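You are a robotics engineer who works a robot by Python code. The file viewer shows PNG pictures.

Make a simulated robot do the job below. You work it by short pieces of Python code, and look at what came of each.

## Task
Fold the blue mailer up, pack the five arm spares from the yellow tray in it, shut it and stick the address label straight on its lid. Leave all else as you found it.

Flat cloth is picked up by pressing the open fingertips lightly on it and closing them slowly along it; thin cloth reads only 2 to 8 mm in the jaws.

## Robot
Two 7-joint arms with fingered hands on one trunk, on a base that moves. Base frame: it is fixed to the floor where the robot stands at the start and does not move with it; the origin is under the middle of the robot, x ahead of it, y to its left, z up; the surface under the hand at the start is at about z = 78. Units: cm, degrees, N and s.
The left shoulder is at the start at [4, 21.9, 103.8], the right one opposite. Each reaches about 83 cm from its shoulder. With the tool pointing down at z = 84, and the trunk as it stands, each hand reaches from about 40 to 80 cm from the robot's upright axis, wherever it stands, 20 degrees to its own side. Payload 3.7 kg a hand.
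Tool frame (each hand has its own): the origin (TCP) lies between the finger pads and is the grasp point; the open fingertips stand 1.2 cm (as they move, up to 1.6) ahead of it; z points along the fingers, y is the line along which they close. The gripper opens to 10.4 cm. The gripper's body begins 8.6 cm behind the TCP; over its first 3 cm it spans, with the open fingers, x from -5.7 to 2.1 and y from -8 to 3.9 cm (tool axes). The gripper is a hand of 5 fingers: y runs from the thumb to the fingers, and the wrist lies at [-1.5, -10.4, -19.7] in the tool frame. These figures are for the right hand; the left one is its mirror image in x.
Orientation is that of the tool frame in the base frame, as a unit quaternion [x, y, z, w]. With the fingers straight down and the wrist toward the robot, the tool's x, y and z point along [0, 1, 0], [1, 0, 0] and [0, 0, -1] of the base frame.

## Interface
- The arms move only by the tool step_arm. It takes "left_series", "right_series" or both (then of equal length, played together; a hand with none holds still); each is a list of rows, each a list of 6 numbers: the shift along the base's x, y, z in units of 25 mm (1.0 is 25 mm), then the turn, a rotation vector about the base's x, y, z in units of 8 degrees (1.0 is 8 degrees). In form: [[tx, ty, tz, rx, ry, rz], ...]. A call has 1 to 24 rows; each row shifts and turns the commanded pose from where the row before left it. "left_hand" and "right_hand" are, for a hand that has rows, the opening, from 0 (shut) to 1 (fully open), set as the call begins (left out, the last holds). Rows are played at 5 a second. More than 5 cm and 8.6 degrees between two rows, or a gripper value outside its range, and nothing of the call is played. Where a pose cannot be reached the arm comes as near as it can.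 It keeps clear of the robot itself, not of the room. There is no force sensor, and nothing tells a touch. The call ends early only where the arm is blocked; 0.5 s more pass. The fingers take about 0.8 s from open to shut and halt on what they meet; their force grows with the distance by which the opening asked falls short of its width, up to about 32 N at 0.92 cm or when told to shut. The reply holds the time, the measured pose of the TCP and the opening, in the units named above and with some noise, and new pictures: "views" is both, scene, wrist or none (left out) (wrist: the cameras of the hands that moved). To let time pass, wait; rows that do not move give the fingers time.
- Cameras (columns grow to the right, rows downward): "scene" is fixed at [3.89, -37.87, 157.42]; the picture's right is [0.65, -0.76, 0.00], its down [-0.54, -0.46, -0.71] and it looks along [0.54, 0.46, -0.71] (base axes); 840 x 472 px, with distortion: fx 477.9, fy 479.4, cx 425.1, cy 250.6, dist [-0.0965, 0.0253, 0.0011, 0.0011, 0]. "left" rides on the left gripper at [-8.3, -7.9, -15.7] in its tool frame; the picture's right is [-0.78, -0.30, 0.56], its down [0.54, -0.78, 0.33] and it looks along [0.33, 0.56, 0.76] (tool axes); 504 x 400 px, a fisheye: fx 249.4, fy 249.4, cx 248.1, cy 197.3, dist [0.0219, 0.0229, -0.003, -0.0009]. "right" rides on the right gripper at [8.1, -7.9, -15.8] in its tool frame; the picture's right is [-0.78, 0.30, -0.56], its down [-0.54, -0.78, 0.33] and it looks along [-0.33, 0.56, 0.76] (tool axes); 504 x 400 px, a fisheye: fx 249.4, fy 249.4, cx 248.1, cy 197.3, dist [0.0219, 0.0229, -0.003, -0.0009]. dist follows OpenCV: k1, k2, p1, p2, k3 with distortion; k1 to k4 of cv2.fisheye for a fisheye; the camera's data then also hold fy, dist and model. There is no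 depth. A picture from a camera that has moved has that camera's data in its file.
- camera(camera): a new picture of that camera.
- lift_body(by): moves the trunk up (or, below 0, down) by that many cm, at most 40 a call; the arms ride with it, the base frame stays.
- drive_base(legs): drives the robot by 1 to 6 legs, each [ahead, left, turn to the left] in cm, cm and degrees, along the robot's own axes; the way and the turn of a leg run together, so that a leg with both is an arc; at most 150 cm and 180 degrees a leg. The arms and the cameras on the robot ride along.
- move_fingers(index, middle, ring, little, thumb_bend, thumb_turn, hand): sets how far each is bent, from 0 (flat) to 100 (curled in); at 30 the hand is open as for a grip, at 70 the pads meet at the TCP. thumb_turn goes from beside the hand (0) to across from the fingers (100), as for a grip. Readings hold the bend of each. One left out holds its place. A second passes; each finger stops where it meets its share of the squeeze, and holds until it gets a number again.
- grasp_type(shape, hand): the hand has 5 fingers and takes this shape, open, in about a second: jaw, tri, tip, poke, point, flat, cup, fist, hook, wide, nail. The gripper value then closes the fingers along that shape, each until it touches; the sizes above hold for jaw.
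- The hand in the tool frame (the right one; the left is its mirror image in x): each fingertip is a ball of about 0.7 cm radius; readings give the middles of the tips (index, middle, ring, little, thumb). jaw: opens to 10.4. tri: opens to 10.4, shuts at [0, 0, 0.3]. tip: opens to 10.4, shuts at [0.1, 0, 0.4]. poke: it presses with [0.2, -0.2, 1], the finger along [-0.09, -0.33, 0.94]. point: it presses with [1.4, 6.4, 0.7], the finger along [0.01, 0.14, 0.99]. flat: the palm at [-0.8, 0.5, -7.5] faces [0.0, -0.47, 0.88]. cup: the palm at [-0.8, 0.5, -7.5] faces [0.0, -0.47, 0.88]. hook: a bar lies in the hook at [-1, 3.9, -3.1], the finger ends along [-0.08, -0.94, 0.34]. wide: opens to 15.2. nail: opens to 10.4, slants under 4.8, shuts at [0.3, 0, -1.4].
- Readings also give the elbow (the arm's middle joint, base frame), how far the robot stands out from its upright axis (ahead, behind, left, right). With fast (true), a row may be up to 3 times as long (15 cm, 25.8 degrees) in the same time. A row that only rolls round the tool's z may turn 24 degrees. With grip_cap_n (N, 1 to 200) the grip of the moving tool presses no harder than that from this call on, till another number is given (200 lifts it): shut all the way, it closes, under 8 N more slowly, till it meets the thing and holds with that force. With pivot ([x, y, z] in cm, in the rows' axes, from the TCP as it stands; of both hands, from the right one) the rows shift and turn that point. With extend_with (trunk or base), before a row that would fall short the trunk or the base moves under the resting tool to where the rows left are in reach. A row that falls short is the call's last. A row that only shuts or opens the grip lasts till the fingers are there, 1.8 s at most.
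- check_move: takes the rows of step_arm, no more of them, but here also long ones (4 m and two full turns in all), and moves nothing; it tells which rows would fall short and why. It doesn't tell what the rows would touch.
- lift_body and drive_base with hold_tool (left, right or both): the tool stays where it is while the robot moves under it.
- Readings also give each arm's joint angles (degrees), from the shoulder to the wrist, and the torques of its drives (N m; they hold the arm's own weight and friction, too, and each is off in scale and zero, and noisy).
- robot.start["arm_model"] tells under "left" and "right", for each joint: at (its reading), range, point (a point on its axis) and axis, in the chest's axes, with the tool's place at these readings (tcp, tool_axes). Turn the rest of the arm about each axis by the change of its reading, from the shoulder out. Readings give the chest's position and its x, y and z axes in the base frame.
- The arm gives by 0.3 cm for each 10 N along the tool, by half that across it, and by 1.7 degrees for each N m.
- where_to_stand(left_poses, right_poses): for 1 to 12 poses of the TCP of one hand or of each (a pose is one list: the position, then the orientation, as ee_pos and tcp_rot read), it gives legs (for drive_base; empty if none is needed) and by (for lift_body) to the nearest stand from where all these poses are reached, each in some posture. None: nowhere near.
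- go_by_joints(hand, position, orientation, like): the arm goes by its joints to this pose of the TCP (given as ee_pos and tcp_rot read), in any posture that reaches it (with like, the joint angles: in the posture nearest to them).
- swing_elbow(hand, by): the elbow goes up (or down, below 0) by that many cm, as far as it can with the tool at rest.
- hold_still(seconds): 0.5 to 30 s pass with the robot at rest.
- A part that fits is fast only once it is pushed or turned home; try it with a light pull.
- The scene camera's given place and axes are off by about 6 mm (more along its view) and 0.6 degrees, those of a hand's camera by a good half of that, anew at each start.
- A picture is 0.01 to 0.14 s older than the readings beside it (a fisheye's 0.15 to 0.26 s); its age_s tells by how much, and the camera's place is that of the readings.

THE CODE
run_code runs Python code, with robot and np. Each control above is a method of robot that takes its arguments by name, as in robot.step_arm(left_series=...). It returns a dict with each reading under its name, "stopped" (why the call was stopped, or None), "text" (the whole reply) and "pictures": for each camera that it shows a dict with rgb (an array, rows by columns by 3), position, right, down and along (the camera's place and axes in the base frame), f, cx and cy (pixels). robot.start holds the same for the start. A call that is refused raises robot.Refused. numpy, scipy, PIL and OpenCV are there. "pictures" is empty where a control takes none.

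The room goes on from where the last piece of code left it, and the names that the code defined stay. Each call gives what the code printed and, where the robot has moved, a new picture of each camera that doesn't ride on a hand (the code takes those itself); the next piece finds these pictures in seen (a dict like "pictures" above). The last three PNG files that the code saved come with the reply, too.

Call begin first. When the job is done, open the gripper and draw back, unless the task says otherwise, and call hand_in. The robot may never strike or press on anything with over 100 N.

Request:
begin()

```text
The code runs in /workdir/runs/start0.
t: 0.0
left_ee_pos: [51.45, 24.65, 98.33]
left_tcp_rot: [0.707, 0.707, -0.002, 0.001]
left_grip_width: 10.35
left_shape: jaw
left_bend: [30.0, 30.0, 30.0, 30.0, 30.0, 97.0]
left_fingertips: [[-0.56, 5.75, 0.27], [1.16, 5.94, 0.36], [2.84, 5.89, -0.06], [4.33, 5.65, -1.87], [0.01, -5.88, 0.24]]
left_joint angles: [75.3, 45.5, -40.4, 106.2, 58.9, -104.9, 41.1]
left_joint torques: [13.46, 2.37, 5.23, 2.55, -0.62, 0.53, -0.05]
left_elbow: [26.83, 43.51, 99.63]
right_ee_pos: [56.1, -11.63, 96.67]
right_tcp_rot: [0.707, 0.707, -0.001, 0.0]
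right_grip_width: 10.35
right_shape: jaw
right_bend: [30.0, 30.0, 30.0, 30.0, 30.0, 97.0]
right_fingertips: [[0.58, 5.83, 0.32], [-1.13, 5.84, 0.39], [-2.8, 5.89, -0.03], [-4.22, 5.61, -1.86], [-0.02, -5.86, 0.14]]
right_joint angles: [88.1, 29.9, -63.2, 95.0, -122.7, 96.8, -125.0]
right_joint torques: [11.7, 1.02, 6.22, 0.15, -0.69, -0.57, 0.17]
right_elbow: [32.26, -35.95, 103.66]
trunk travel left (down, up): [-27.5, 19.6]
robot x, y, heading: [-0.26, -0.25, -0.2]
stands out: [63.7, 40.9, 51.6, 43.7]
chest position: [0.3, 0.1, 103.73]
chest axes: [[1.0, 0.0, -0.0022], [0.0, 1.0, -0.0006], [0.0022, 0.0006, 1.0]]
at 0 s; pictures: scene
```

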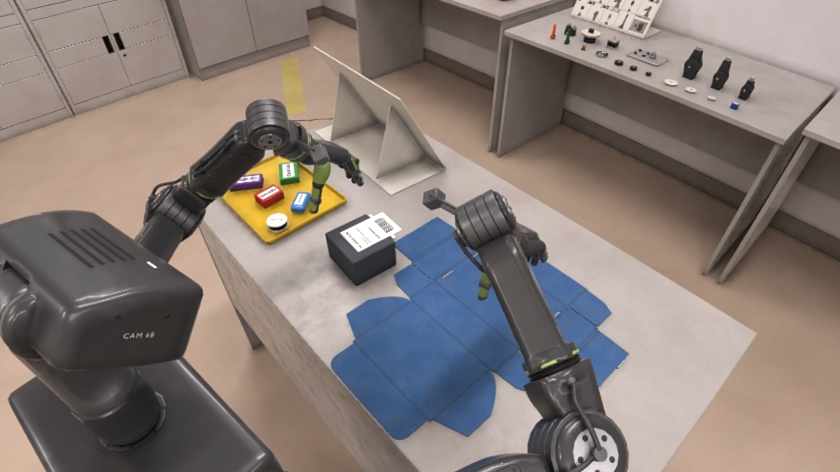

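```python
from PIL import Image
import cv2, json
print({k:v for k,v in robot.start.items() if k not in('pictures','text')})
def save(p,name,scale=1):
    im=Image.fromarray(p['rgb'])
    if scale!=1: im=im.resize((int(im.width*scale),int(im.height*scale)),Image.LANCZOS)
    im.save(name)
for c in ['scene','left','right']:
    r=robot.camera(camera=c)
    p=r['pictures'][c]
    print({k:v for k,v in p.items() if k!='rgb'})
    save(p,c+'.png',2)
```

```text
{'stopped': None, 't': 0.0, 'left_ee_pos': [51.45, 24.65, 98.33], 'left_tcp_rot': [0.707, 0.707, -0.002, 0.001], 'left_grip_width': 10.35, 'left_shape': 'jaw', 'left_bend': [30.0, 30.0, 30.0, 30.0, 30.0, 97.0], 'left_fingertips': [[-0.56, 5.75, 0.27], [1.16, 5.94, 0.36], [2.84, 5.89, -0.06], [4.33, 5.65, -1.87], [0.01, -5.88, 0.24]], 'left_joint angles': [75.3, 45.5, -40.4, 106.2, 58.9, -104.9, 41.1], 'left_joint torques': [13.46, 2.37, 5.23, 2.55, -0.62, 0.53, -0.05], 'left_elbow': [26.83, 43.51, 99.63], 'right_ee_pos': [56.1, -11.63, 96.67], 'right_tcp_rot': [0.707, 0.707, -0.001, 0.0], 'right_grip_width': 10.35, 'right_shape': 'jaw', 'right_bend': [30.0, 30.0, 30.0, 30.0, 30.0, 97.0], 'right_fingertips': [[0.58, 5.83, 0.32], [-1.13, 5.84, 0.39], [-2.8, 5.89, -0.03], [-4.22, 5.61, -1.86], [-0.02, -5.86, 0.14]], 'right_joint angles': [88.1, 29.9, -63.2, 95.0, -122.7, 96.8, -125.0], 'right_joint torques': [11.7, 1.02, 6.22, 0.15, -0.69, -0.57, 0.17], 'right_elbow': [32.26, -35.95, 103.66], 'trunk travel left (down, up)': [-27.5, 19.6], 'robot x, y, heading': [-0.26, -0.25, -0.2], 'stands out': [63.7, 40.9, 51.6, 43.7], 'chest position': [0.3, 0.1, 103.73], 'chest axes': [[1.0, 0.0, -0.0022], [0.0, 1.0, -0.0006], [0.0022, 0.0006, 1.0]], 'arm_model': {'left': {'at': [75.29, 45.49, -40.42, 106.16, 58.95, -104.89, 41.1],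 'range': [[-66.0, 170.0], [-23.0, 147.0], [-147.0, 147.0], [2.0, 144.0], [-164.0, 164.0], [-115.0, 115.0], [-172.0, 172.0]], 'point': [[3.78, 15.0, 0.08], [3.78, 21.85, 0.08], [10.23, 28.64, -1.6], [26.58, 43.57, -4.27], [32.22, 38.73, 1.78], [40.69, 26.08, 14.61], [44.01, 26.08, 10.23]], 'axis': [[0.0, -1.0, -0.0006], [0.2519, -0.0006, 0.9677], [-0.6785, -0.7132, 0.1762], [0.362, -0.5333, -0.7645], [-0.4252, 0.6354, -0.6446], [-0.5239, -0.7535, -0.3972], [-0.604, -0.0002, 0.797]], 'slides': [False, False, False, False, False, False, False], 'tcp': [51.18, 24.58, -5.09], 'tool_axes': [[0.0001, 1.0, 0.0003], [1.0, -0.0001, 0.0027], [0.0027, 0.0003, -1.0]]}, 'right': {'at': [88.12, 29.95, -63.17, 94.99, -122.7, 96.77, -124.97], 'range': [[-66.0, 170.0], [-23.0, 147.0], [-147.0, 147.0], [2.0, 144.0], [-164.0, 164.0], [-115.0, 115.0], [-172.0, 172.0]], 'point': [[3.78, -15.12, 0.06], [3.78, -21.97, 0.05], [12.02, -26.72, -0.2], [32.17, -36.26, 0.08], [37.55, -29.5, 4.21], [45.16, -13.3, 12.94], [48.48, -13.3, 8.56]], 'axis': [[0.0, -1.0, -0.0006], [-0.0307, 0.0006, -0.9995], [0.8661, -0.4992, -0.0269], [-0.1978, -0.3916, 0.8986], [0.3821, 0.8134, 0.4386], [-0.6528, 0.5735, -0.495], [0.6045, 0.0006, -0.7966]], 'slides': [False, False, False, False, False, False, False], 'tcp': [55.67, -11.79, -6.75], 'tool_axes': [[-0.0001, 1.0, 0.0007], [1.0, 0.0001, 0.0034], [0.0034, 0.0007, -1.0]]}}}
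{'position': array([  3.89, -37.87, 157.42]), 'right': array([ 0.6489, -0.7608,  0.    ]), 'down': array([-0.5369, -0.458 , -0.7085]), 'along': array([ 0.539 ,  0.4598, -0.7057]), 'f': 477.9, 'cx': 425.1, 'cy': 250.6, 'fy': 479.4, 'dist': array([-0.0965,  0.0253,  0.0011,  0.0011,  0.    ]), 'model': 'radial', 'age_s': 0.043}
{'position': array([ 43.64,  16.51, 114.19]), 'right': array([-0.2982, -0.7767, -0.5548]), 'down': array([-0.7774,  0.5348, -0.331 ]), 'along': array([ 0.5538,  0.3326, -0.7633]), 'f': 249.4, 'cx': 248.1, 'cy': 197.3, 'fy': 249.4, 'dist': array([ 0.0219,  0.0229, -0.003 , -0.0009]), 'model': 'fisheye', 'age_s': 0.223}
{'position': array([ 48.29,  -3.54, 112.58]), 'right': array([ 0.2953, -0.7761,  0.5571]), 'down': array([-0.7768, -0.5345, -0.3329]), 'along': array([ 0.5562, -0.3345, -0.7608]), 'f': 249.4, 'cx': 248.1, 'cy': 197.3, 'fy': 249.4, 'dist': array([ 0.0219,  0.0229, -0.003 , -0.0009]), 'model': 'fisheye', 'age_s': 0.175}
at 0 s; pictures: scene.png, left.png, right.png
```

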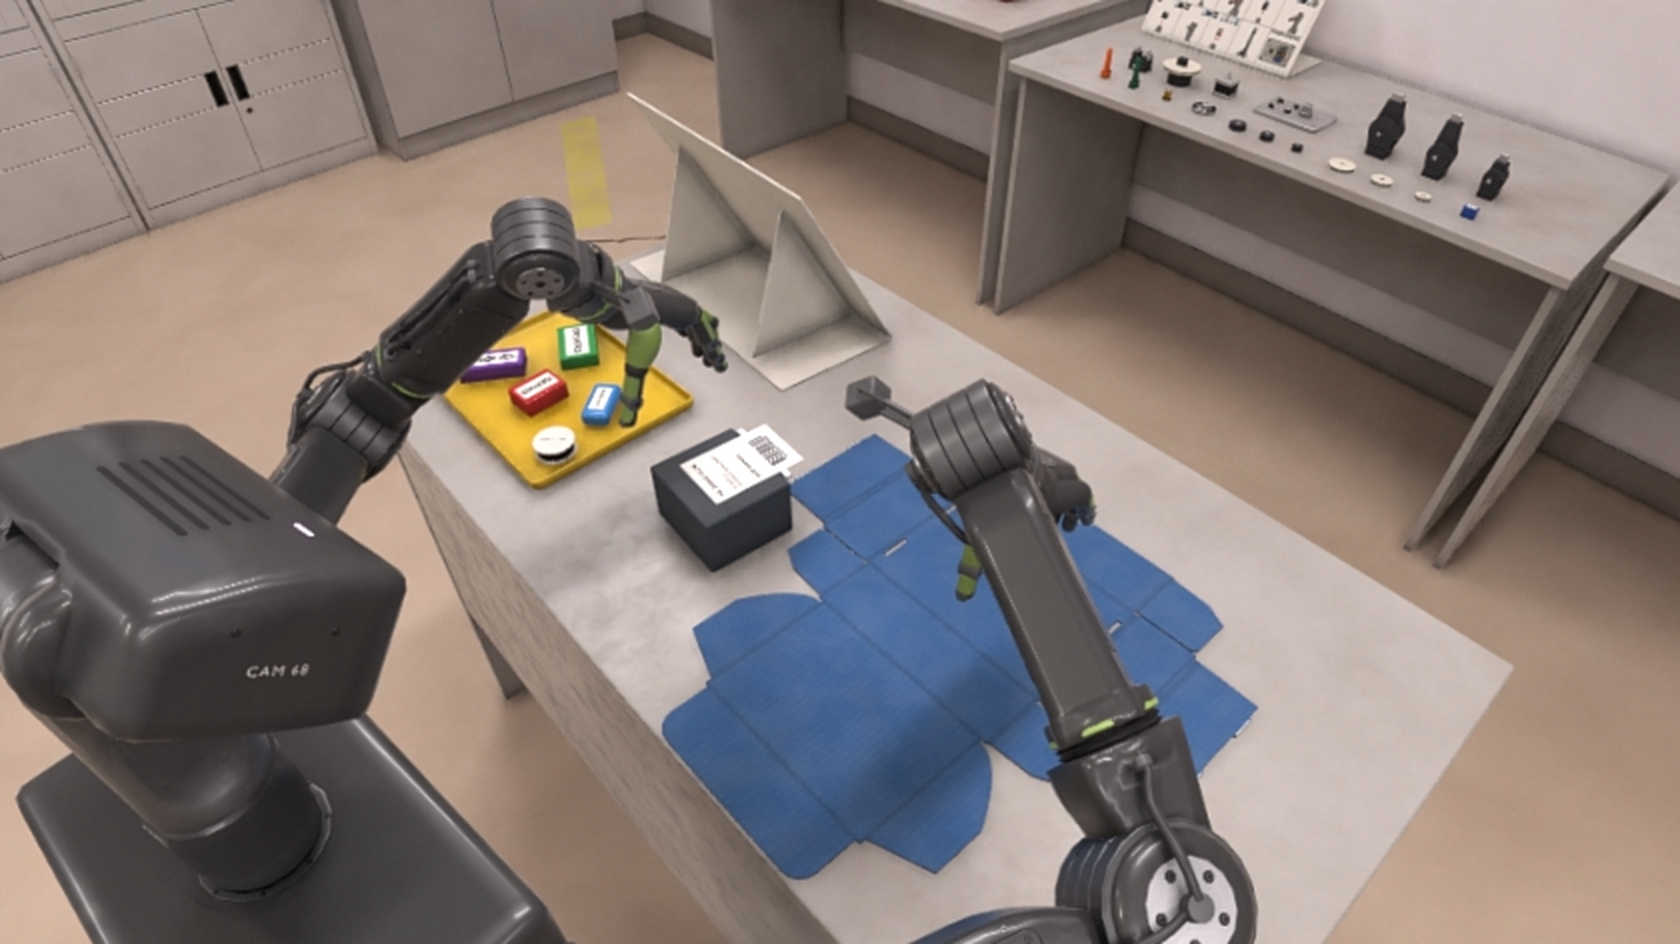

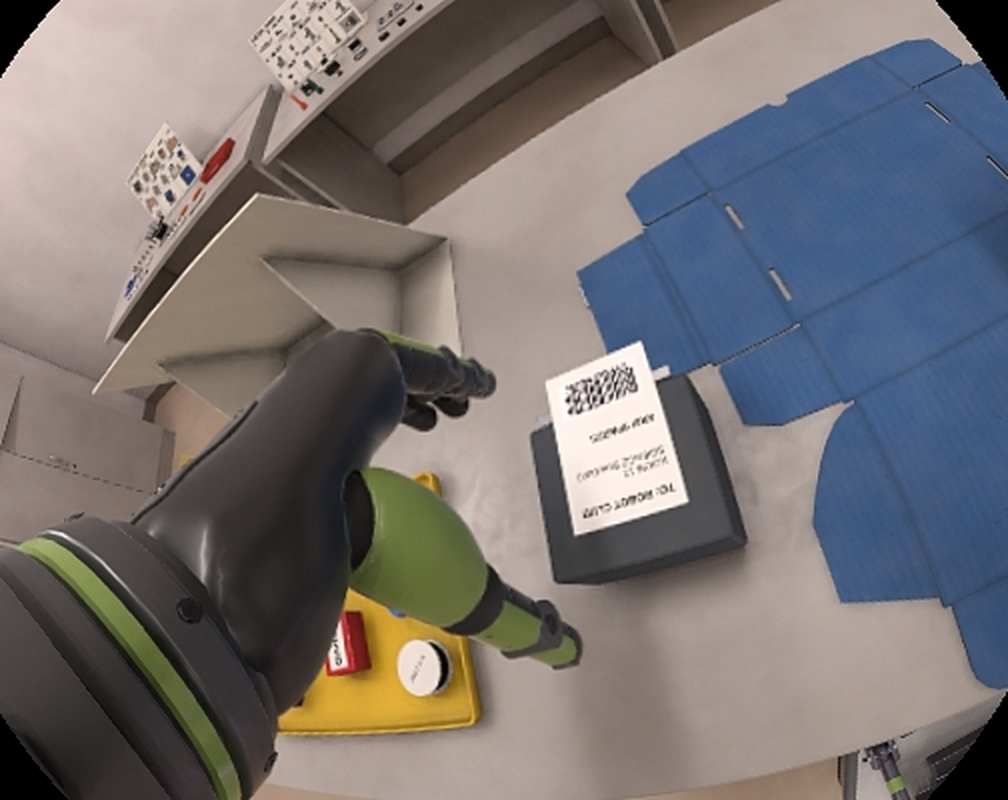

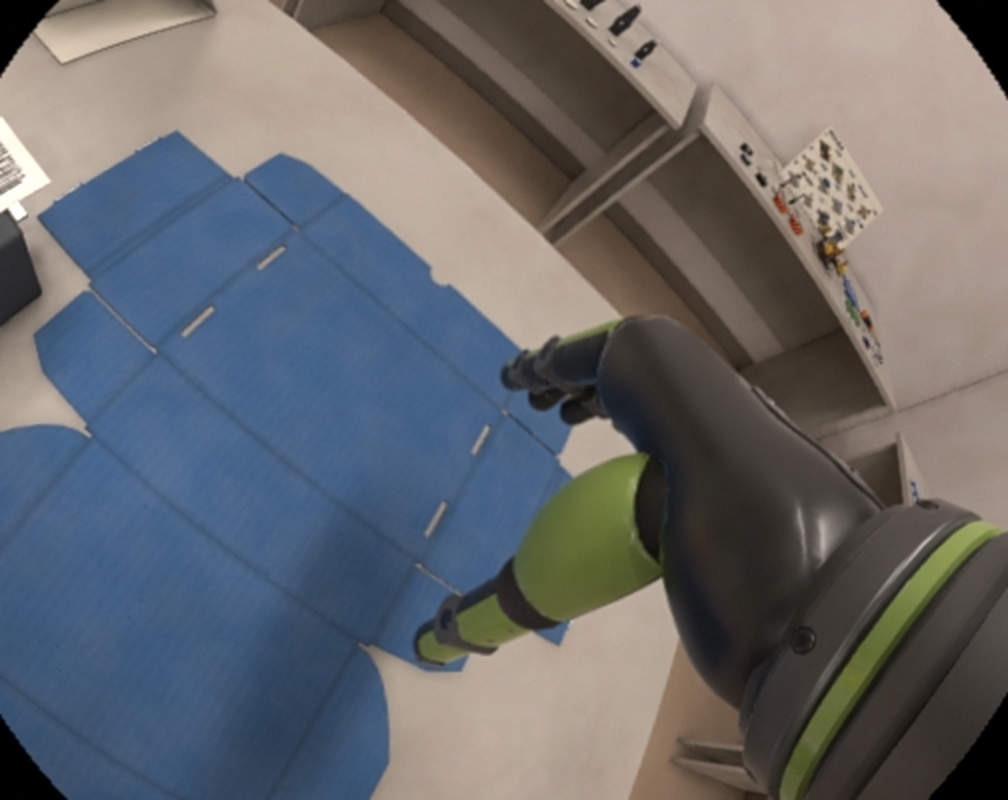

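```python
import time
from scipy.spatial.transform import Rotation as Rot
from PIL import ImageDraw
def project(p,P):
    P=np.asarray(P,float); sh=P.shape[:-1]; P=P.reshape(-1,3)-p['position']
    x=P@p['right']; y=P@p['down']; z=P@p['along']
    d=p['dist']
    if p['model']=='fisheye':
        r=np.hypot(x,y); th=np.arctan2(r,z)
        thd=th*(1+d[0]*th**2+d[1]*th**4+d[2]*th**6+d[3]*th**8)
        s=thd/np.maximum(r,1e-9); u=x*s; v=y*s
        bad=th>1.5
    else:
        a=x/z;b=y/z;r2=a*a+b*b
        k=1+d[0]*r2+d[1]*r2**2+d[4]*r2**3
        u=a*k+2*d[2]*a*b+d[3]*(r2+2*a*a); v=b*k+d[2]*(r2+2*b*b)+2*d[3]*a*b
        bad=(z<=0)|(r2>2.5)
    uv=np.stack([u*p['f']+p['cx'],v*p['fy']+p['cy']],-1); uv[bad]=-1000
    return uv.reshape(sh+(2,))
def ray(p,u,v):
    K=np.array([[p['f'],0,p['cx']],[0,p['fy'],p['cy']],[0,0,1]])
    pt=np.array([[[u,v]]],float)
    if p['model']=='fisheye':
        a=(u-p['cx'])/p['f']; b=(v-p['cy'])/p['fy']; thd=np.hypot(a,b); th=thd; d=p['dist']
        for i in range(30): th=thd/(1+d[0]*th**2+d[1]*th**4+d[2]*th**6+d[3]*th**8)
        s=np.sin(th)/max(thd,1e-9); l=np.array([a*s,b*s,np.cos(th)])
    else:
        n=cv2.undistortPoints(pt,K,np.array(p['dist']))[0,0]; l=np.array([n[0],n[1],1])
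    w=l[0]*p['right']+l[1]*p['down']+l[2]*p['along']; return w/np.linalg.norm(w)
def onz(p,u,v,z):
    w=ray(p,u,v); t=(z-p['position'][2])/w[2]; return p['position']+t*w
def tri(obs):
    A=np.zeros((3,3));b=np.zeros(3)
    for p,u,v in obs:
        w=ray(p,u,v);M=np.eye(3)-np.outer(w,w);A+=M;b+=M@p['position']
    X=np.linalg.solve(A,b)
    return X,[float(np.linalg.norm(np.cross(X-p['position'],ray(p,u,v)))) for p,u,v in obs]
def ortho(p,z,xr,yr,s=15,name=None,grid=5):
    # picture: up = +x, left = +y
    xs=np.arange(xr[1],xr[0],-1/s); ys=np.arange(yr[1],yr[0],-1/s)
    X,Y=np.meshgrid(xs,ys,indexing='ij')
    uv=project(p,np.stack([X,Y,np.full_like(X,z)],-1)).astype(np.float32)
    im=cv2.remap(p['rgb'],uv[...,0],uv[...,1],cv2.INTER_CUBIC)
    im=Image.fromarray(im); d=ImageDraw.Draw(im,'RGBA')
    if grid:
        for x in np.arange(np.ceil(xr[0]/grid)*grid,xr[1],grid):
            v=(xr[1]-x)*s; d.line([(0,v),(im.width,v)],fill=(255,255,0,70)); d.text((2,v+1),'%g'%x,fill=(255,0,0,255))
        for y in np.arange(np.ceil(yr[0]/grid)*grid,yr[1],grid):
            u=(yr[1]-y)*s; d.line([(u,0),(u,im.height)],fill=(255,255,0,70)); d.text((u+2,2),'%g'%y,fill=(255,0,0,255))
    if name: im.save(name)
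    return im
def cam(c): return robot.camera(camera=c)['pictures'][c]
S0=cam('scene');L0=cam('left');R0=cam('right')
ortho(S0,78,(15,95),(-55,70),10,'a.png')
ortho(L0,78,(15,95),(-55,70),10,'b.png')
ortho(R0,78,(15,95),(-55,70),10,'c.png')
```

```text
at 0 s; pictures: a.png, b.png, c.png
```

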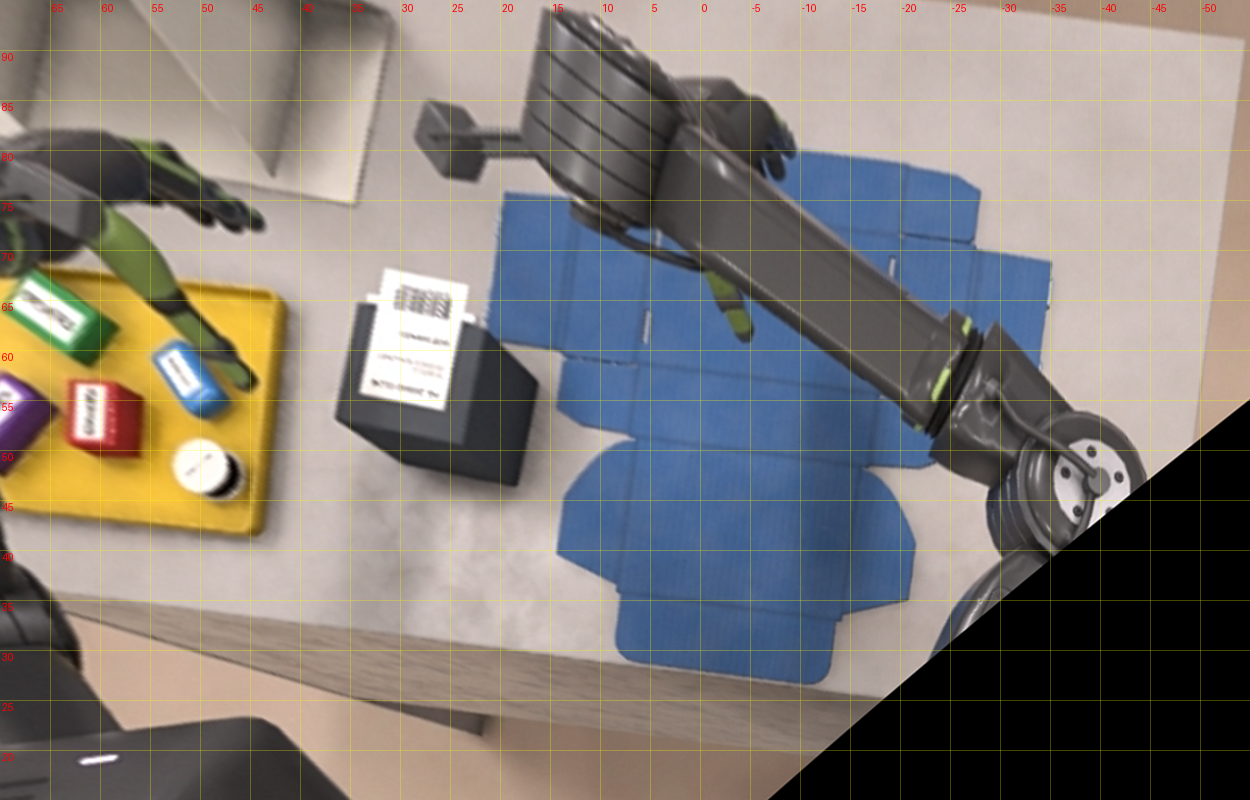

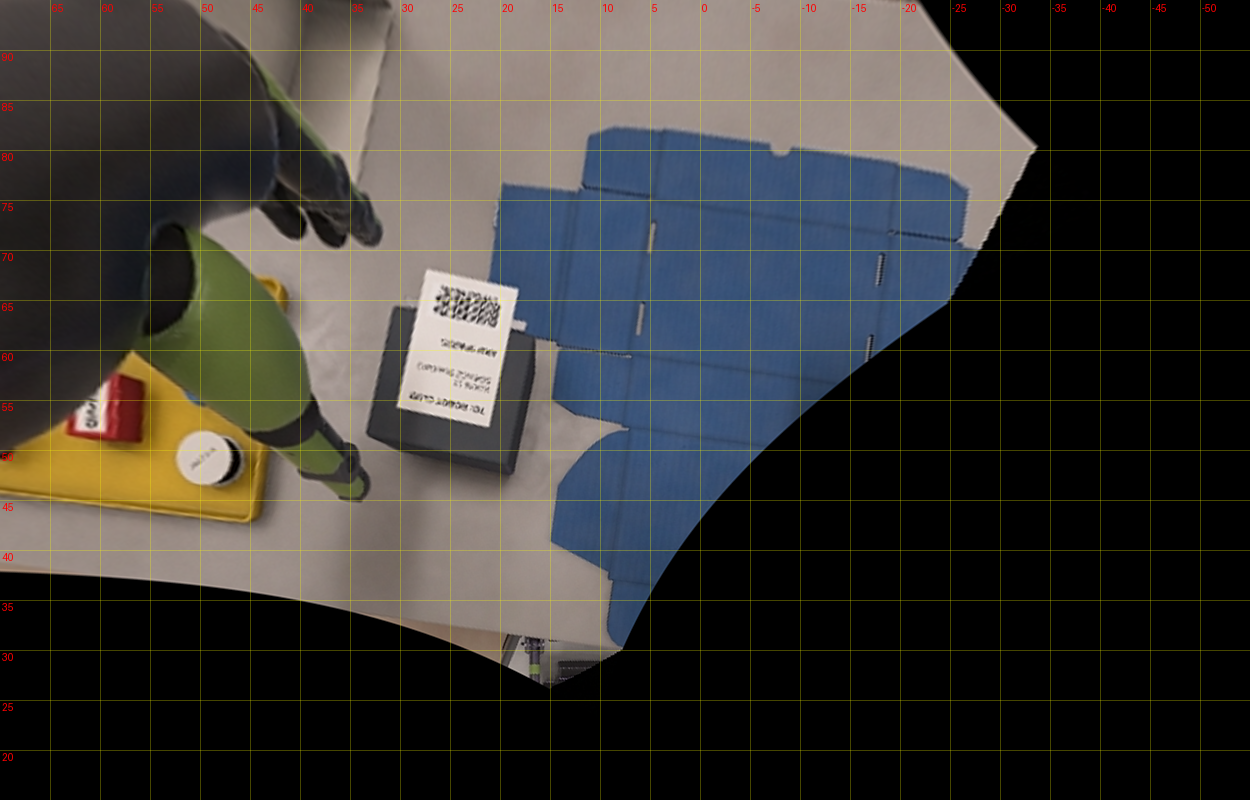

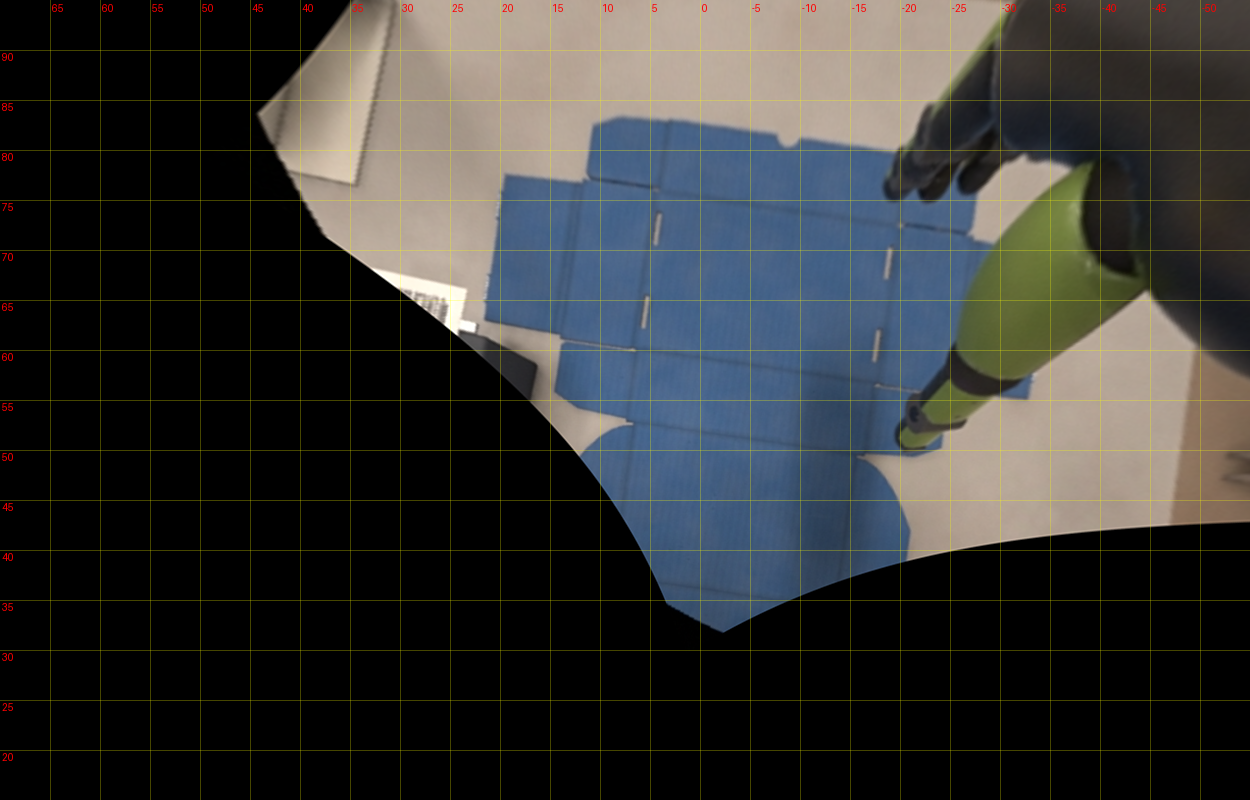

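```python
ST={'r':robot.start}
CMD={}
def meas(h,r=None):
    r=r or ST['r']
    return np.array(r[h+'_ee_pos'],float),Rot.from_quat(r[h+'_tcp_rot'])
def sync(h=None):
    for k in ([h] if h else ['left','right']): CMD[k]=meas(k)
sync()
def upd(r):
    if 'left_ee_pos' in r: ST['r']=r
    if r.get('stopped'): print('STOPPED:',r['stopped'])
    return r
def R_from(z,y):
    z=np.array(z,float);z/=np.linalg.norm(z);y=np.array(y,float);y=y-z*(y@z);y/=np.linalg.norm(y)
    return Rot.from_matrix(np.stack([np.cross(y,z),y,z],1))
DOWN=R_from([0,0,-1],[1,0,0])
def Rz(a): return Rot.from_euler('z',a,degrees=True)
def Rx(a): return Rot.from_euler('x',a,degrees=True)
def Ry(a): return Rot.from_euler('y',a,degrees=True)
def nsteps(a,b,v,w):
    return max(1,int(np.ceil(max(np.linalg.norm(b[0]-a[0])/v,np.degrees((b[1]*a[1].inv()).magnitude())/w)-1e-6)))
def interp(a,b,n):
    rv=(b[1]*a[1].inv()).as_rotvec()
    return [(a[0]+(b[0]-a[0])*i/n,Rot.from_rotvec(rv*i/n)*a[1]) for i in range(1,n+1)]
def torows(a,poses):
    rows=[]
    for b in poses:
        rows.append([float(x) for x in list((b[0]-a[0])/2.5)+list(np.degrees((b[1]*a[1].inv()).as_rotvec())/8)]);a=b
    return rows
def play(paths,grip=None,**kw):
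    n=len(next(iter(paths.values()))); r=None
    for i in range(0,n,24):
        args=dict(kw)
        for h,ps in paths.items():
            args[h+'_series']=torows(CMD[h],ps[i:i+24])
            if grip and h in grip and i==0: args[h+'_hand']=grip[h]
        r=upd(robot.step_arm(**args))
        for h,ps in paths.items(): CMD[h]=ps[i:i+24][-1]
        if r.get('stopped'):
            print(r['text'][:600])
            for h in paths: sync(h)
            break
    return r
def go(left=None,right=None,v=3.0,w=8.0,grip=None,**kw):
    # each of left/right: (pos,rot) or list of those; None in pos/rot keeps it
    T={}
    for h,t in (('left',left),('right',right)):
        if t is None: continue
        if isinstance(t,tuple): t=[t]
        a=CMD[h];o=[]
        for q in t:
            a=(np.array(q[0],float) if q[0] is not None else a[0], q[1] if q[1] is not None else a[1]);o.append(a)
        T[h]=o
    m=max(len(t) for t in T.values())
    for h in T: T[h]=T[h]+[T[h][-1]]*(m-len(T[h]))
    paths={h:[] for h in T}; cur={h:CMD[h] for h in T}
    for k in range(m):
        n=max(nsteps(cur[h],T[h][k],v,w) for h in T)
        for h in T: paths[h]+=interp(cur[h],T[h][k],n); cur[h]=T[h][k]
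    return play(paths,grip,**kw)
def status(hs=('left','right')):
    r=ST['r']
    for h in hs:
        p,R=meas(h)
        print(h,'pos',p.round(2),'err',(p-CMD[h][0]).round(2),'rerr',np.degrees((R*CMD[h][1].inv()).as_rotvec()).round(1),'q',r[h+'_joint angles'],'elb',r[h+'_elbow'],'w',r[h+'_grip_width'],'bend',r[h+'_bend'])
np.set_printoptions(suppress=True,precision=2,linewidth=200)
r=go(right=([52,-38,105],None)); status()
print(r['text'])
S1=cam('scene');R1=cam('right')
save(R1,'b.png',2)
ortho(S1,78,(22,88),(-40,28),15,'a.png')
for uv in [(495,153),(703,274),(720,283),(365,78),(205,80),(75,115),(255,348)]: print(uv,onz(S1,*uv,0))
for uv in [(756,333),(315,128),(200,228),(405,470)]: print(uv,onz(S1,*uv,78))
```

```text
left pos [51.61 24.55 98.4 ] err [ 0.16 -0.1   0.07] rerr [ 0.2  0.  -0. ] q [75.3, 45.4, -40.5, 106.0, 58.9, -104.9, 41.0] elb [26.83, 43.51, 99.63] w 10.35 bend [30.0, 30.0, 30.0, 30.0, 30.0, 97.0]
right pos [ 51.92 -38.2  105.06] err [-0.08 -0.2   0.06] rerr [0. 0. 0.] q [93.1, 60.6, -52.1, 89.0, -106.2, 96.9, -157.9] elb [20.91, -48.69, 105.96] w 10.35 bend [30.0, 30.0, 30.0, 30.0, 30.0, 97.0]
t: 3.2
left_ee_pos: [51.61, 24.55, 98.4]
left_tcp_rot: [0.707, 0.707, -0.001, 0.0]
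left_grip_width: 10.35
left_shape: jaw
left_bend: [30.0, 30.0, 30.0, 30.0, 30.0, 97.0]
left_fingertips: [[-0.56, 5.75, 0.27], [1.16, 5.94, 0.36], [2.84, 5.89, -0.06], [4.33, 5.65, -1.87], [0.01, -5.88, 0.24]]
left_joint angles: [75.3, 45.4, -40.5, 106.0, 58.9, -104.9, 41.0]
left_joint torques: [13.34, 2.44, 6.55, 2.83, -0.57, 0.49, -0.12]
left_elbow: [26.83, 43.51, 99.63]
right_ee_pos: [51.92, -38.2, 105.06]
right_tcp_rot: [0.707, 0.707, -0.001, 0.0]
right_grip_width: 10.35
right_shape: jaw
right_bend: [30.0, 30.0, 30.0, 30.0, 30.0, 97.0]
right_fingertips: [[0.58, 5.83, 0.32], [-1.13, 5.84, 0.39], [-2.8, 5.89, -0.03], [-4.22, 5.61, -1.86], [-0.02, -5.86, 0.14]]
right_joint angles: [93.1, 60.6, -52.1, 89.0, -106.2, 96.9, -157.9]
right_joint torques: [9.31, -0.52, 5.53, -0.15, -0.41, -0.73, 0.11]
right_elbow: [20.91, -48.69, 105.96]
right joints allow a turn about the tool's z of: [120.0, -10.0]
trunk travel left (down, up): [-27.5, 19.6]
robot x, y, heading: [-0.26, -0.25, -0.2]
stands out: [59.4, 40.9, 51.5, 56.0]
chest position: [0.15, -0.04, 103.8]
chest axes: [[1.0, 0.0, -0.0016], [0.0, 1.0, 0.0005], [0.0016, -0.0005, 1.0]]
(495, 153) [212.98  86.19   0.  ]
(703, 274) [195.28 -41.89   0.  ]
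(720, 283) [194.87 -49.89   0.  ]
(365, 78) [233.84 217.51   0.  ]
(205, 80) [155.25 313.27   0.  ]
(75, 115) [ 66.45 342.26   0.  ]
(255, 348) [39.61 80.53  0.  ]
(756, 333) [ 90.91 -54.34  78.  ]
(315, 128) [84.   77.13 78.  ]
(200, 228) [33.73 62.54 78.  ]
(405, 470) [ 23.87 -16.48  78.  ]
at 3 s; pictures: scene, b.png, a.png
```

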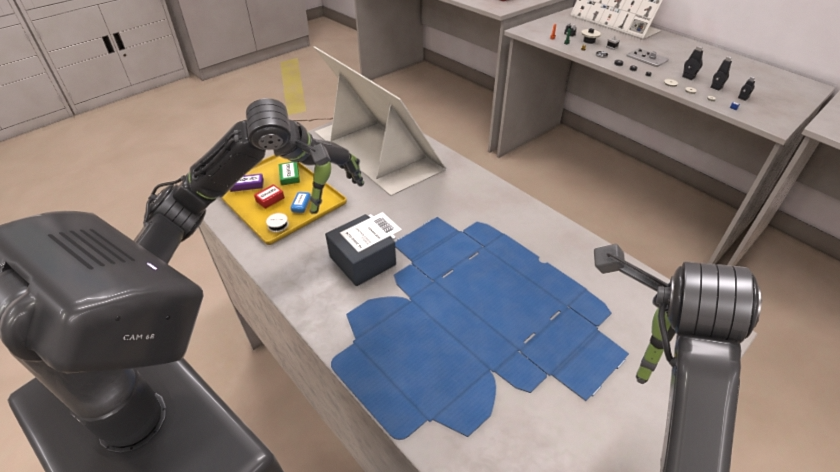

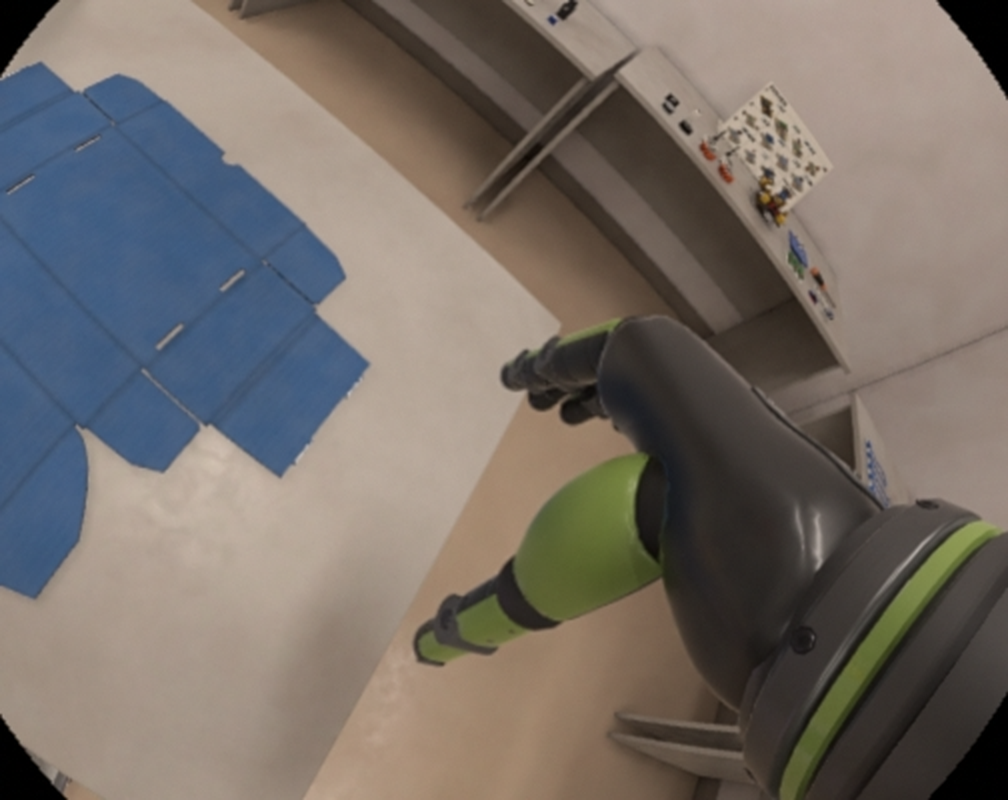

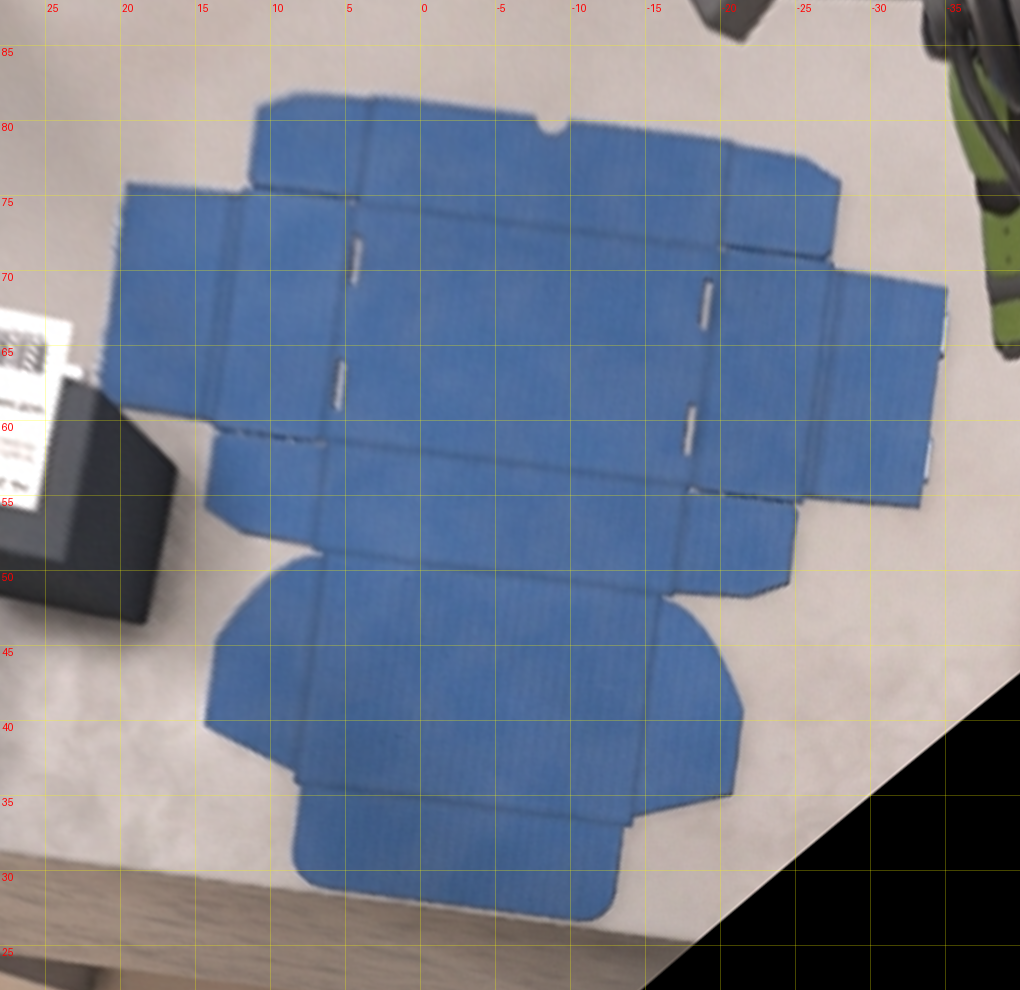

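```python
CAL=[]
def grab(h):
    robot.hold_still(seconds=0.5)
    r=robot.camera(camera=h); p=r['pictures'][h]; 
    return p
r=robot.camera(camera='right'); print(r.keys()); print(r['text'])
def camrel(h):
    s=1 if h=='right' else -1
    pos=np.array([8.1,-7.9,-15.8]) if h=='right' else np.array([-8.3,-7.9,-15.7])
    return pos
poses=[([56,-20,100],DOWN),([62,-16,92],DOWN),([50,-22,92],Rz(25)*DOWN),([62,-26,98],Rz(50)*Ry(-15)*DOWN),([55,-14,104],Rz(20)*Ry(-25)*DOWN)]
for p_,R_ in poses:
    go(right=(p_,R_)); CAL.append(('right',grab('right'))); status(['right'])
go(right=([50,-40,105],Rz(20)*DOWN))
poses=[([56,8,100],DOWN),([62,4,93],DOWN),([50,10,98],Rz(-25)*DOWN),([62,12,100],Rz(-50)*Ry(-15)*DOWN),([55,2,104],Rz(-20)*Ry(-25)*DOWN)]
for p_,R_ in poses:
    go(left=(p_,R_)); CAL.append(('left',grab('left'))); status(['left'])
go(left=([50,28,105],DOWN))
S1=cam('scene')
ims=[np.array(ortho(p,78,(22,88),(-40,28),5,grid=0)) for h,p in CAL]
Image.fromarray(np.vstack([np.hstack(ims[:5]),np.hstack(ims[5:])])).save('a.png')
```

```text
dict_keys(['stopped', 'text', 'taken', 'pictures'])
taken
right pos [ 55.97 -20.14 100.15] err [-0.03 -0.14  0.15] rerr [-0.1  0.1  0. ] q [90.8, 40.5, -60.0, 94.7, -116.4, 96.2, -134.4] elb [29.14, -41.06, 105.26] w 10.35 bend [30.0, 30.0, 30.0, 30.0, 30.0, 97.0]
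right pos [ 61.92 -16.13  92.18] err [-0.08 -0.13  0.18] rerr [-0.2  0.   0. ] q [84.4, 31.8, -64.8, 83.5, -124.9, 85.8, -135.1] elb [31.8, -37.31, 101.59] w 10.36 bend [30.0, 30.0, 30.0, 30.0, 30.0, 97.0]
right pos [ 49.94 -22.31  92.11] err [-0.06 -0.31  0.11] rerr [ 0.3 -0.2 -0.1] q [77.0, 57.2, -56.8, 110.0, -104.7, 79.0, -155.9] elb [22.33, -47.7, 100.16] w 10.36 bend [30.0, 30.0, 30.0, 30.0, 30.0, 97.0]
right pos [ 53.92 -23.63  94.29] err [-8.08  2.37 -3.71] rerr [ -5.7   7.8 -16.5] q [91.5, 59.6, -74.4, 98.7, -90.6, 64.2, -172.8] elb [21.85, -48.03, 104.52] w 10.36 bend [30.0, 30.0, 30.0, 30.0, 30.0, 97.0]
right pos [ 46.83 -11.55 100.21] err [-8.17  2.45 -3.79] rerr [  1.6  10.9 -16.5] q [102.0, 45.2, -75.1, 125.9, -119.4, 89.3, -103.1] elb [27.1, -42.93, 108.9] w 10.36 bend [30.0, 30.0, 30.0, 30.0, 30.0, 97.0]
left pos [ 56.17   7.93 100.32] err [ 0.17 -0.07  0.32] rerr [-0.1  0.1  0. ] q [88.4, 21.0, -57.0, 89.5, 53.2, -103.4, 53.4] elb [34.09, 31.92, 104.5] w 10.34 bend [30.0, 30.0, 30.0, 30.0, 30.0, 97.0]
left pos [61.98  4.04 93.17] err [-0.02  0.04  0.17] rerr [0.4 0.1 0.1] q [83.9, 12.9, -62.1, 74.6, 45.6, -91.6, 50.4] elb [35.08, 27.17, 101.75] w 10.34 bend [30.0, 30.0, 30.0, 30.0, 30.0, 97.0]
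left pos [50.18 10.17 98.08] err [0.18 0.17 0.08] rerr [ 0.  -0.3 -0.1] q [81.8, 33.1, -51.2, 105.5, 66.6, -96.3, 36.2] elb [31.22, 37.83, 100.86] w 10.34 bend [30.0, 30.0, 30.0, 30.0, 30.0, 97.0]
left pos [ 62.16  11.98 100.24] err [ 0.16 -0.02  0.24] rerr [-0.1 -0.3  0.1] q [79.3, 29.4, -42.7, 74.6, 79.2, -75.6, -14.0] elb [32.11, 36.22, 99.75] w 10.34 bend [30.0, 30.0, 30.0, 30.0, 30.0, 97.0]
left pos [ 55.09   1.93 104.05] err [ 0.09 -0.07  0.05] rerr [-0.1 -0.1  0.3] q [82.5, 23.6, -52.9, 107.4, 41.6, -86.1, 47.4] elb [33.52, 33.08, 100.9] w 10.34 bend [30.0, 30.0, 30.0, 30.0, 30.0, 97.0]
at 30 s; pictures: scene, a.png
```

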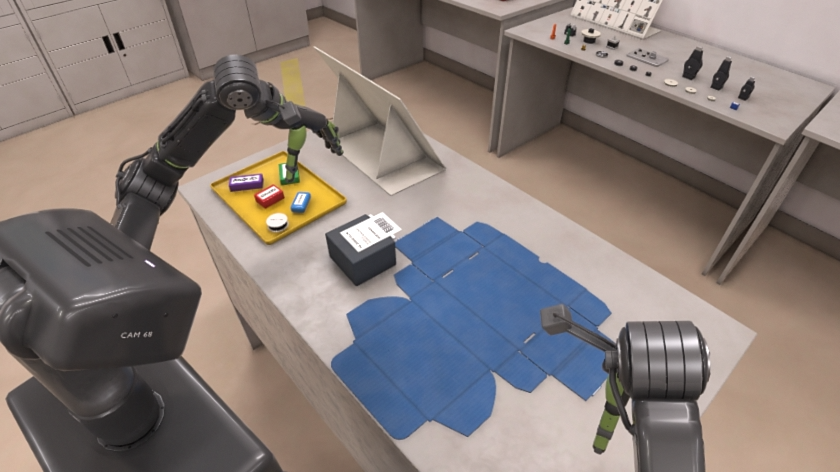

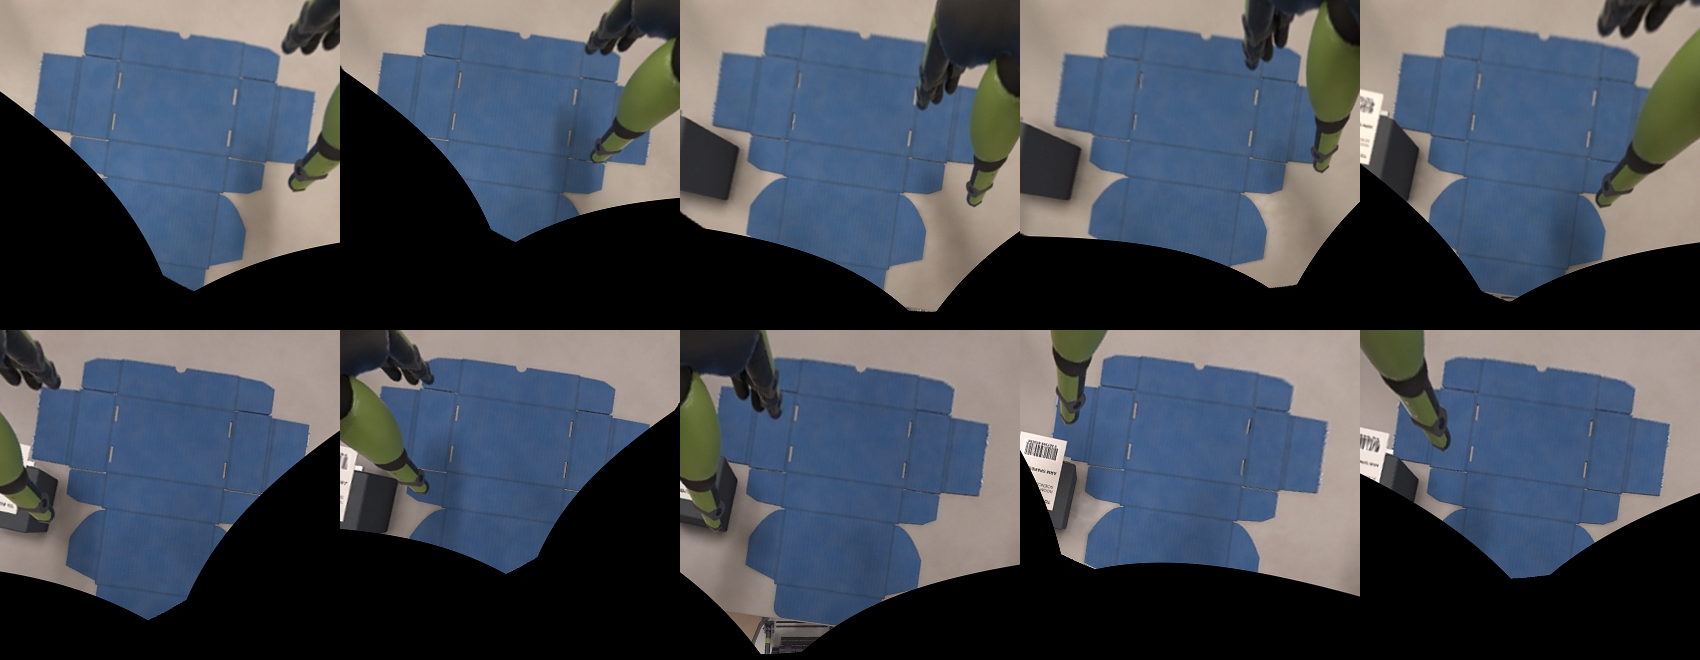

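```python
from scipy.optimize import least_squares
def play(paths,grip=None,tol=1.5,**kw):
    n=len(next(iter(paths.values()))); r=None
    for i in range(0,n,24):
        args=dict(kw)
        for h,ps in paths.items():
            args[h+'_series']=torows(CMD[h],ps[i:i+24])
            if grip and h in grip and i==0: args[h+'_hand']=grip[h]
        r=upd(robot.step_arm(**args))
        for h,ps in paths.items(): CMD[h]=ps[i:i+24][-1]
        extra=[k for k in r if k not in KEYS0 and 'allow a turn' not in k]
        lines=[l for l in r['text'].split('\n') if l.split(':')[0] not in KEYS0 and 'allow a turn' not in l]
        if lines: print('TEXT:',lines)
        bad=any(np.linalg.norm(meas(h)[0]-CMD[h][0])>tol or np.degrees((meas(h)[1]*CMD[h][1].inv()).magnitude())>6 for h in paths)
        if r.get('stopped') or bad or any('short' in l for l in lines):
            status(list(paths))
            for h in paths: sync(h)
            raise RuntimeError('move ended early')
    return r
KEYS0=set(robot.start.keys())
status(); sync('right')
XR=(22,88);YR=(-40,28);s=10
def feat(p):
    im=np.array(ortho(p,78,XR,YR,s,grid=0)).astype(float)
    b=(im[...,2]-im[...,0])/(im.sum(-1)+30)
    return b.astype(np.float32),im
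pts=[(70.7,4.3),(62.3,5.4),(67.7,-19.1),(59.3,-18),(79.5,-8.8),(75.8,19.6),(75.3,11.6),(81,10.5),(76,-27.8),(70.5,-27.4),(68.8,-35),(54.2,-33.2),(54.6,-25.3),(49,-24.3),(48.2,-16.3),(35,-20.8),(33.4,-14),(39.7,14.3),(36.5,8.2),(51.2,7.5),(59.6,13.9),(54.2,14.3)]
ref,_=feat(S1)
views=[('scene',S1)]+CAL+[('left',L0),('right',R0),('right',R1)]
obs=[]
for vi,(h,p) in enumerate(views):
    f,im=feat(p)
    for k,(x,y) in enumerate(pts):
        v=int(round((XR[1]-x)*s));u=int(round((YR[1]-y)*s));a=20;m=22
        if min(u,v)<a+m or v+a+m>=f.shape[0] or u+a+m>=f.shape[1]: continue
        T=ref[v-a:v+a+1,u-a:u+a+1];W=f[v-a-m:v+a+m+1,u-a-m:u+a+m+1]
        c=cv2.matchTemplate(W,T,cv2.TM_CCOEFF_NORMED);j,i=np.unravel_index(c.argmax(),c.shape)
        if c.max()<0.85 or i in(0,2*m) or j in (0,2*m): continue
        if (im[v+j-m-a:v+j-m+a,u+i-m-a:u+i-m+a].sum(-1)<90).mean()>0.005: continue
        di=0.5*(c[j,i-1]-c[j,i+1])/(c[j,i-1]-2*c[j,i]+c[j,i+1]);dj=0.5*(c[j-1,i]-c[j+1,i])/(c[j-1,i]-2*c[j,i]+c[j+1,i])
        P=[XR[1]-(v+j+dj-m)/s,YR[1]-(u+i+di-m)/s,78]
        obs.append((vi,k,project(p,P)))
print(len(obs))
def corr(p,c):
    q=dict(p);M=np.stack([p['right'],p['down'],p['along']],1)
    q['position']=p['position']+M@c[:3];M2=M@Rot.from_rotvec(np.radians(c[3:6])).as_matrix()
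    q['right'],q['down'],q['along']=M2.T;return q
idx={'scene':0,'left':6,'right':12}
def res(x):
    z=x[18];P=np.c_[x[19:19+2*len(pts)].reshape(-1,2),np.full(len(pts),z)]
    pv=x[19+2*len(pts):].reshape(-1,6)
    cs=[corr(p,x[idx[h]:idx[h]+6]+pv[i]) for i,(h,p) in enumerate(views)]
    r=[(project(cs[vi],P[k])-uv)/0.4 for vi,k,uv in obs]
    return np.concatenate(r+[x[:6]/0.6,x[6:18]/0.35,(pv/np.array([.07,.07,.07,.08,.08,.08])).ravel()])
x0=np.r_[np.zeros(18),78,np.array(pts).ravel(),np.zeros(6*len(views))]
sol=least_squares(res,x0,loss='soft_l1');x=sol.x
print(x[:18].reshape(3,6),x[18],np.sqrt(np.mean(sol.fun[:2*len(obs)]**2))*0.4)
CORR={h:x[i:i+6].copy() for h,i in idx.items()};ZB=x[18]
```

```text
left pos [ 50.12  28.06 105.11] err [0.12 0.06 0.11] rerr [-0.   0.2  0. ] q [90.1, 51.9, -48.2, 101.2, 70.3, -104.4, 38.5] elb [24.7, 46.05, 105.55] w 10.34 bend [30.0, 30.0, 30.0, 30.0, 30.0, 97.0]
right pos [ 41.88 -37.63 101.08] err [-8.12  2.37 -3.92] rerr [ -5.3   8.2 -16.8] q [103.3, 74.9, -69.3, 107.8, -92.9, 97.9, -152.6] elb [13.93, -51.9, 107.28] w 10.36 bend [30.0, 30.0, 30.0, 30.0, 30.0, 97.0]
185
[[ 0.13 -0.29  1.6   0.23  0.45  0.24]
 [ 0.05 -0.63 -0.12  0.    0.03 -0.21]
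 [-0.12 -0.01  0.22  0.22  0.11 -0.27]] 77.83679453243992 0.7243607936373765
at 30 s; pictures: none, as the robot has not moved
```

```python
def cam(c):
    p=robot.camera(camera=c)['pictures'][c]; q=corr(p,CORR[c]); q['raw']=p; return q
def grab(h):
    upd(robot.hold_still(seconds=0.5)); return cam(h)
AM=robot.start['arm_model']
def chest(r=None):
    r=r or ST['r']; return np.array(r['chest position'],float),np.array(r['chest axes'],float).T
def fk(h,q,full=False):
    m=AM[h];R=np.eye(3);t=np.zeros(3);pts=[];axs=[]
    for i in range(7):
        a=np.array(m['axis'][i]);a=a/np.linalg.norm(a);p=np.array(m['point'][i])
        pts.append(R@p+t);axs.append(R@a)
        th=np.radians(q[i]-m['at'][i]);K=np.array([[0,-a[2],a[1]],[a[2],0,-a[0]],[-a[1],a[0],0]])
        Ri=np.eye(3)+np.sin(th)*K+(1-np.cos(th))*K@K
        t=t+R@(p-Ri@p);R=R@Ri
    P=R@np.array(m['tcp'])+t;A=R@np.array(m['tool_axes']).T
    return (P,A,np.array(pts),np.array(axs)) if full else (P,A)
for h in ('left','right'):
    P,A=fk(h,ST['r'][h+'_joint angles']);c,C=chest();print(C@P+c,meas(h)[0],Rot.from_matrix(C@A).as_quat(),meas(h)[1].as_quat())
go(right=([55,-14,98],Rz(0)*DOWN),left=([50,14,96],DOWN))
out=[];out2=[]
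for sh,g in [('nail',0.3),('nail',0.0),('poke',None),('point',None),('flat',None),('hook',None)]:
    r=upd(robot.grasp_type(shape=sh,hand='right'))
    if g is not None: r=go(right=[(None,None)]*3,grip={'right':g})
    print(sh,g,r['right_bend'],r['right_fingertips'],r['right_grip_width'])
    a=grab('right');b=cam('left')
    out.append(a['rgb']);out2.append(b['rgb'])
Image.fromarray(np.vstack([np.hstack(out[:3]),np.hstack(out[3:])])).save('a.png')
Image.fromarray(np.vstack([np.hstack(out2[:3]),np.hstack(out2[3:])])).save('b.png')
```

```text
[ 49.76  27.97 105.22] [ 50.12  28.06 105.11] [ 0.71  0.71  0.   -0.  ] [ 0.71  0.71 -0.   -0.  ]
[ 41.63 -37.72 101.21] [ 41.88 -37.63 101.08] [ 0.69  0.72 -0.08 -0.03] [ 0.68  0.72 -0.08 -0.03]
nail 0.3 [70.0, 93.0, 95.0, 96.0, 50.0, 100.0] [[0.18, 2.27, -1.38], [-0.84, -0.38, -4.66], [-2.55, -0.6, -5.54], [-3.6, -0.75, -6.13], [0.14, -2.4, -1.49]] 3.17
nail 0.0 [77.0, 96.0, 98.0, 99.0, 52.0, 100.0] [[0.34, 0.34, -1.46], [-0.86, -0.32, -5.26], [-2.52, -0.66, -5.99], [-3.62, -0.81, -6.58], [0.11, -0.62, -1.67]] 0.0
poke None [66.0, 90.0, 92.0, 92.0, 100.0, 96.0] [[0.16, 0.62, 0.48], [-0.84, -0.31, -4.11], [-2.47, -0.69, -4.95], [-3.81, -0.92, -5.57], [1.04, -0.08, -3.99]] 0.0
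point None [27.0, 97.0, 98.0, 96.0, 98.0, 61.0] [[1.41, 6.14, 0.13], [-0.98, -0.88, -5.22], [-2.54, -1.02, -5.86], [-3.78, -1.12, -6.13], [1.83, 3.32, -2.72]] 0.0
flat None [0.0, 5.0, 8.0, 16.0, 33.0, 20.0] [[1.2, 9.47, -2.27], [-1.15, 9.91, -1.18], [-3.3, 8.9, -1.55], [-5.47, 6.61, -2.81], [4.31, 5.59, -4.66]] 0.0
hook None [58.0, 49.0, 54.0, 62.0, 76.0, 15.0] [[0.79, 3.4, -1.61], [-1.13, 3.97, -0.89], [-2.89, 3.51, -1.44], [-4.76, 2.58, -2.73], [4.73, 4.93, -4.14]] 4.0
at 49 s; pictures: scene, a.png, b.png
```

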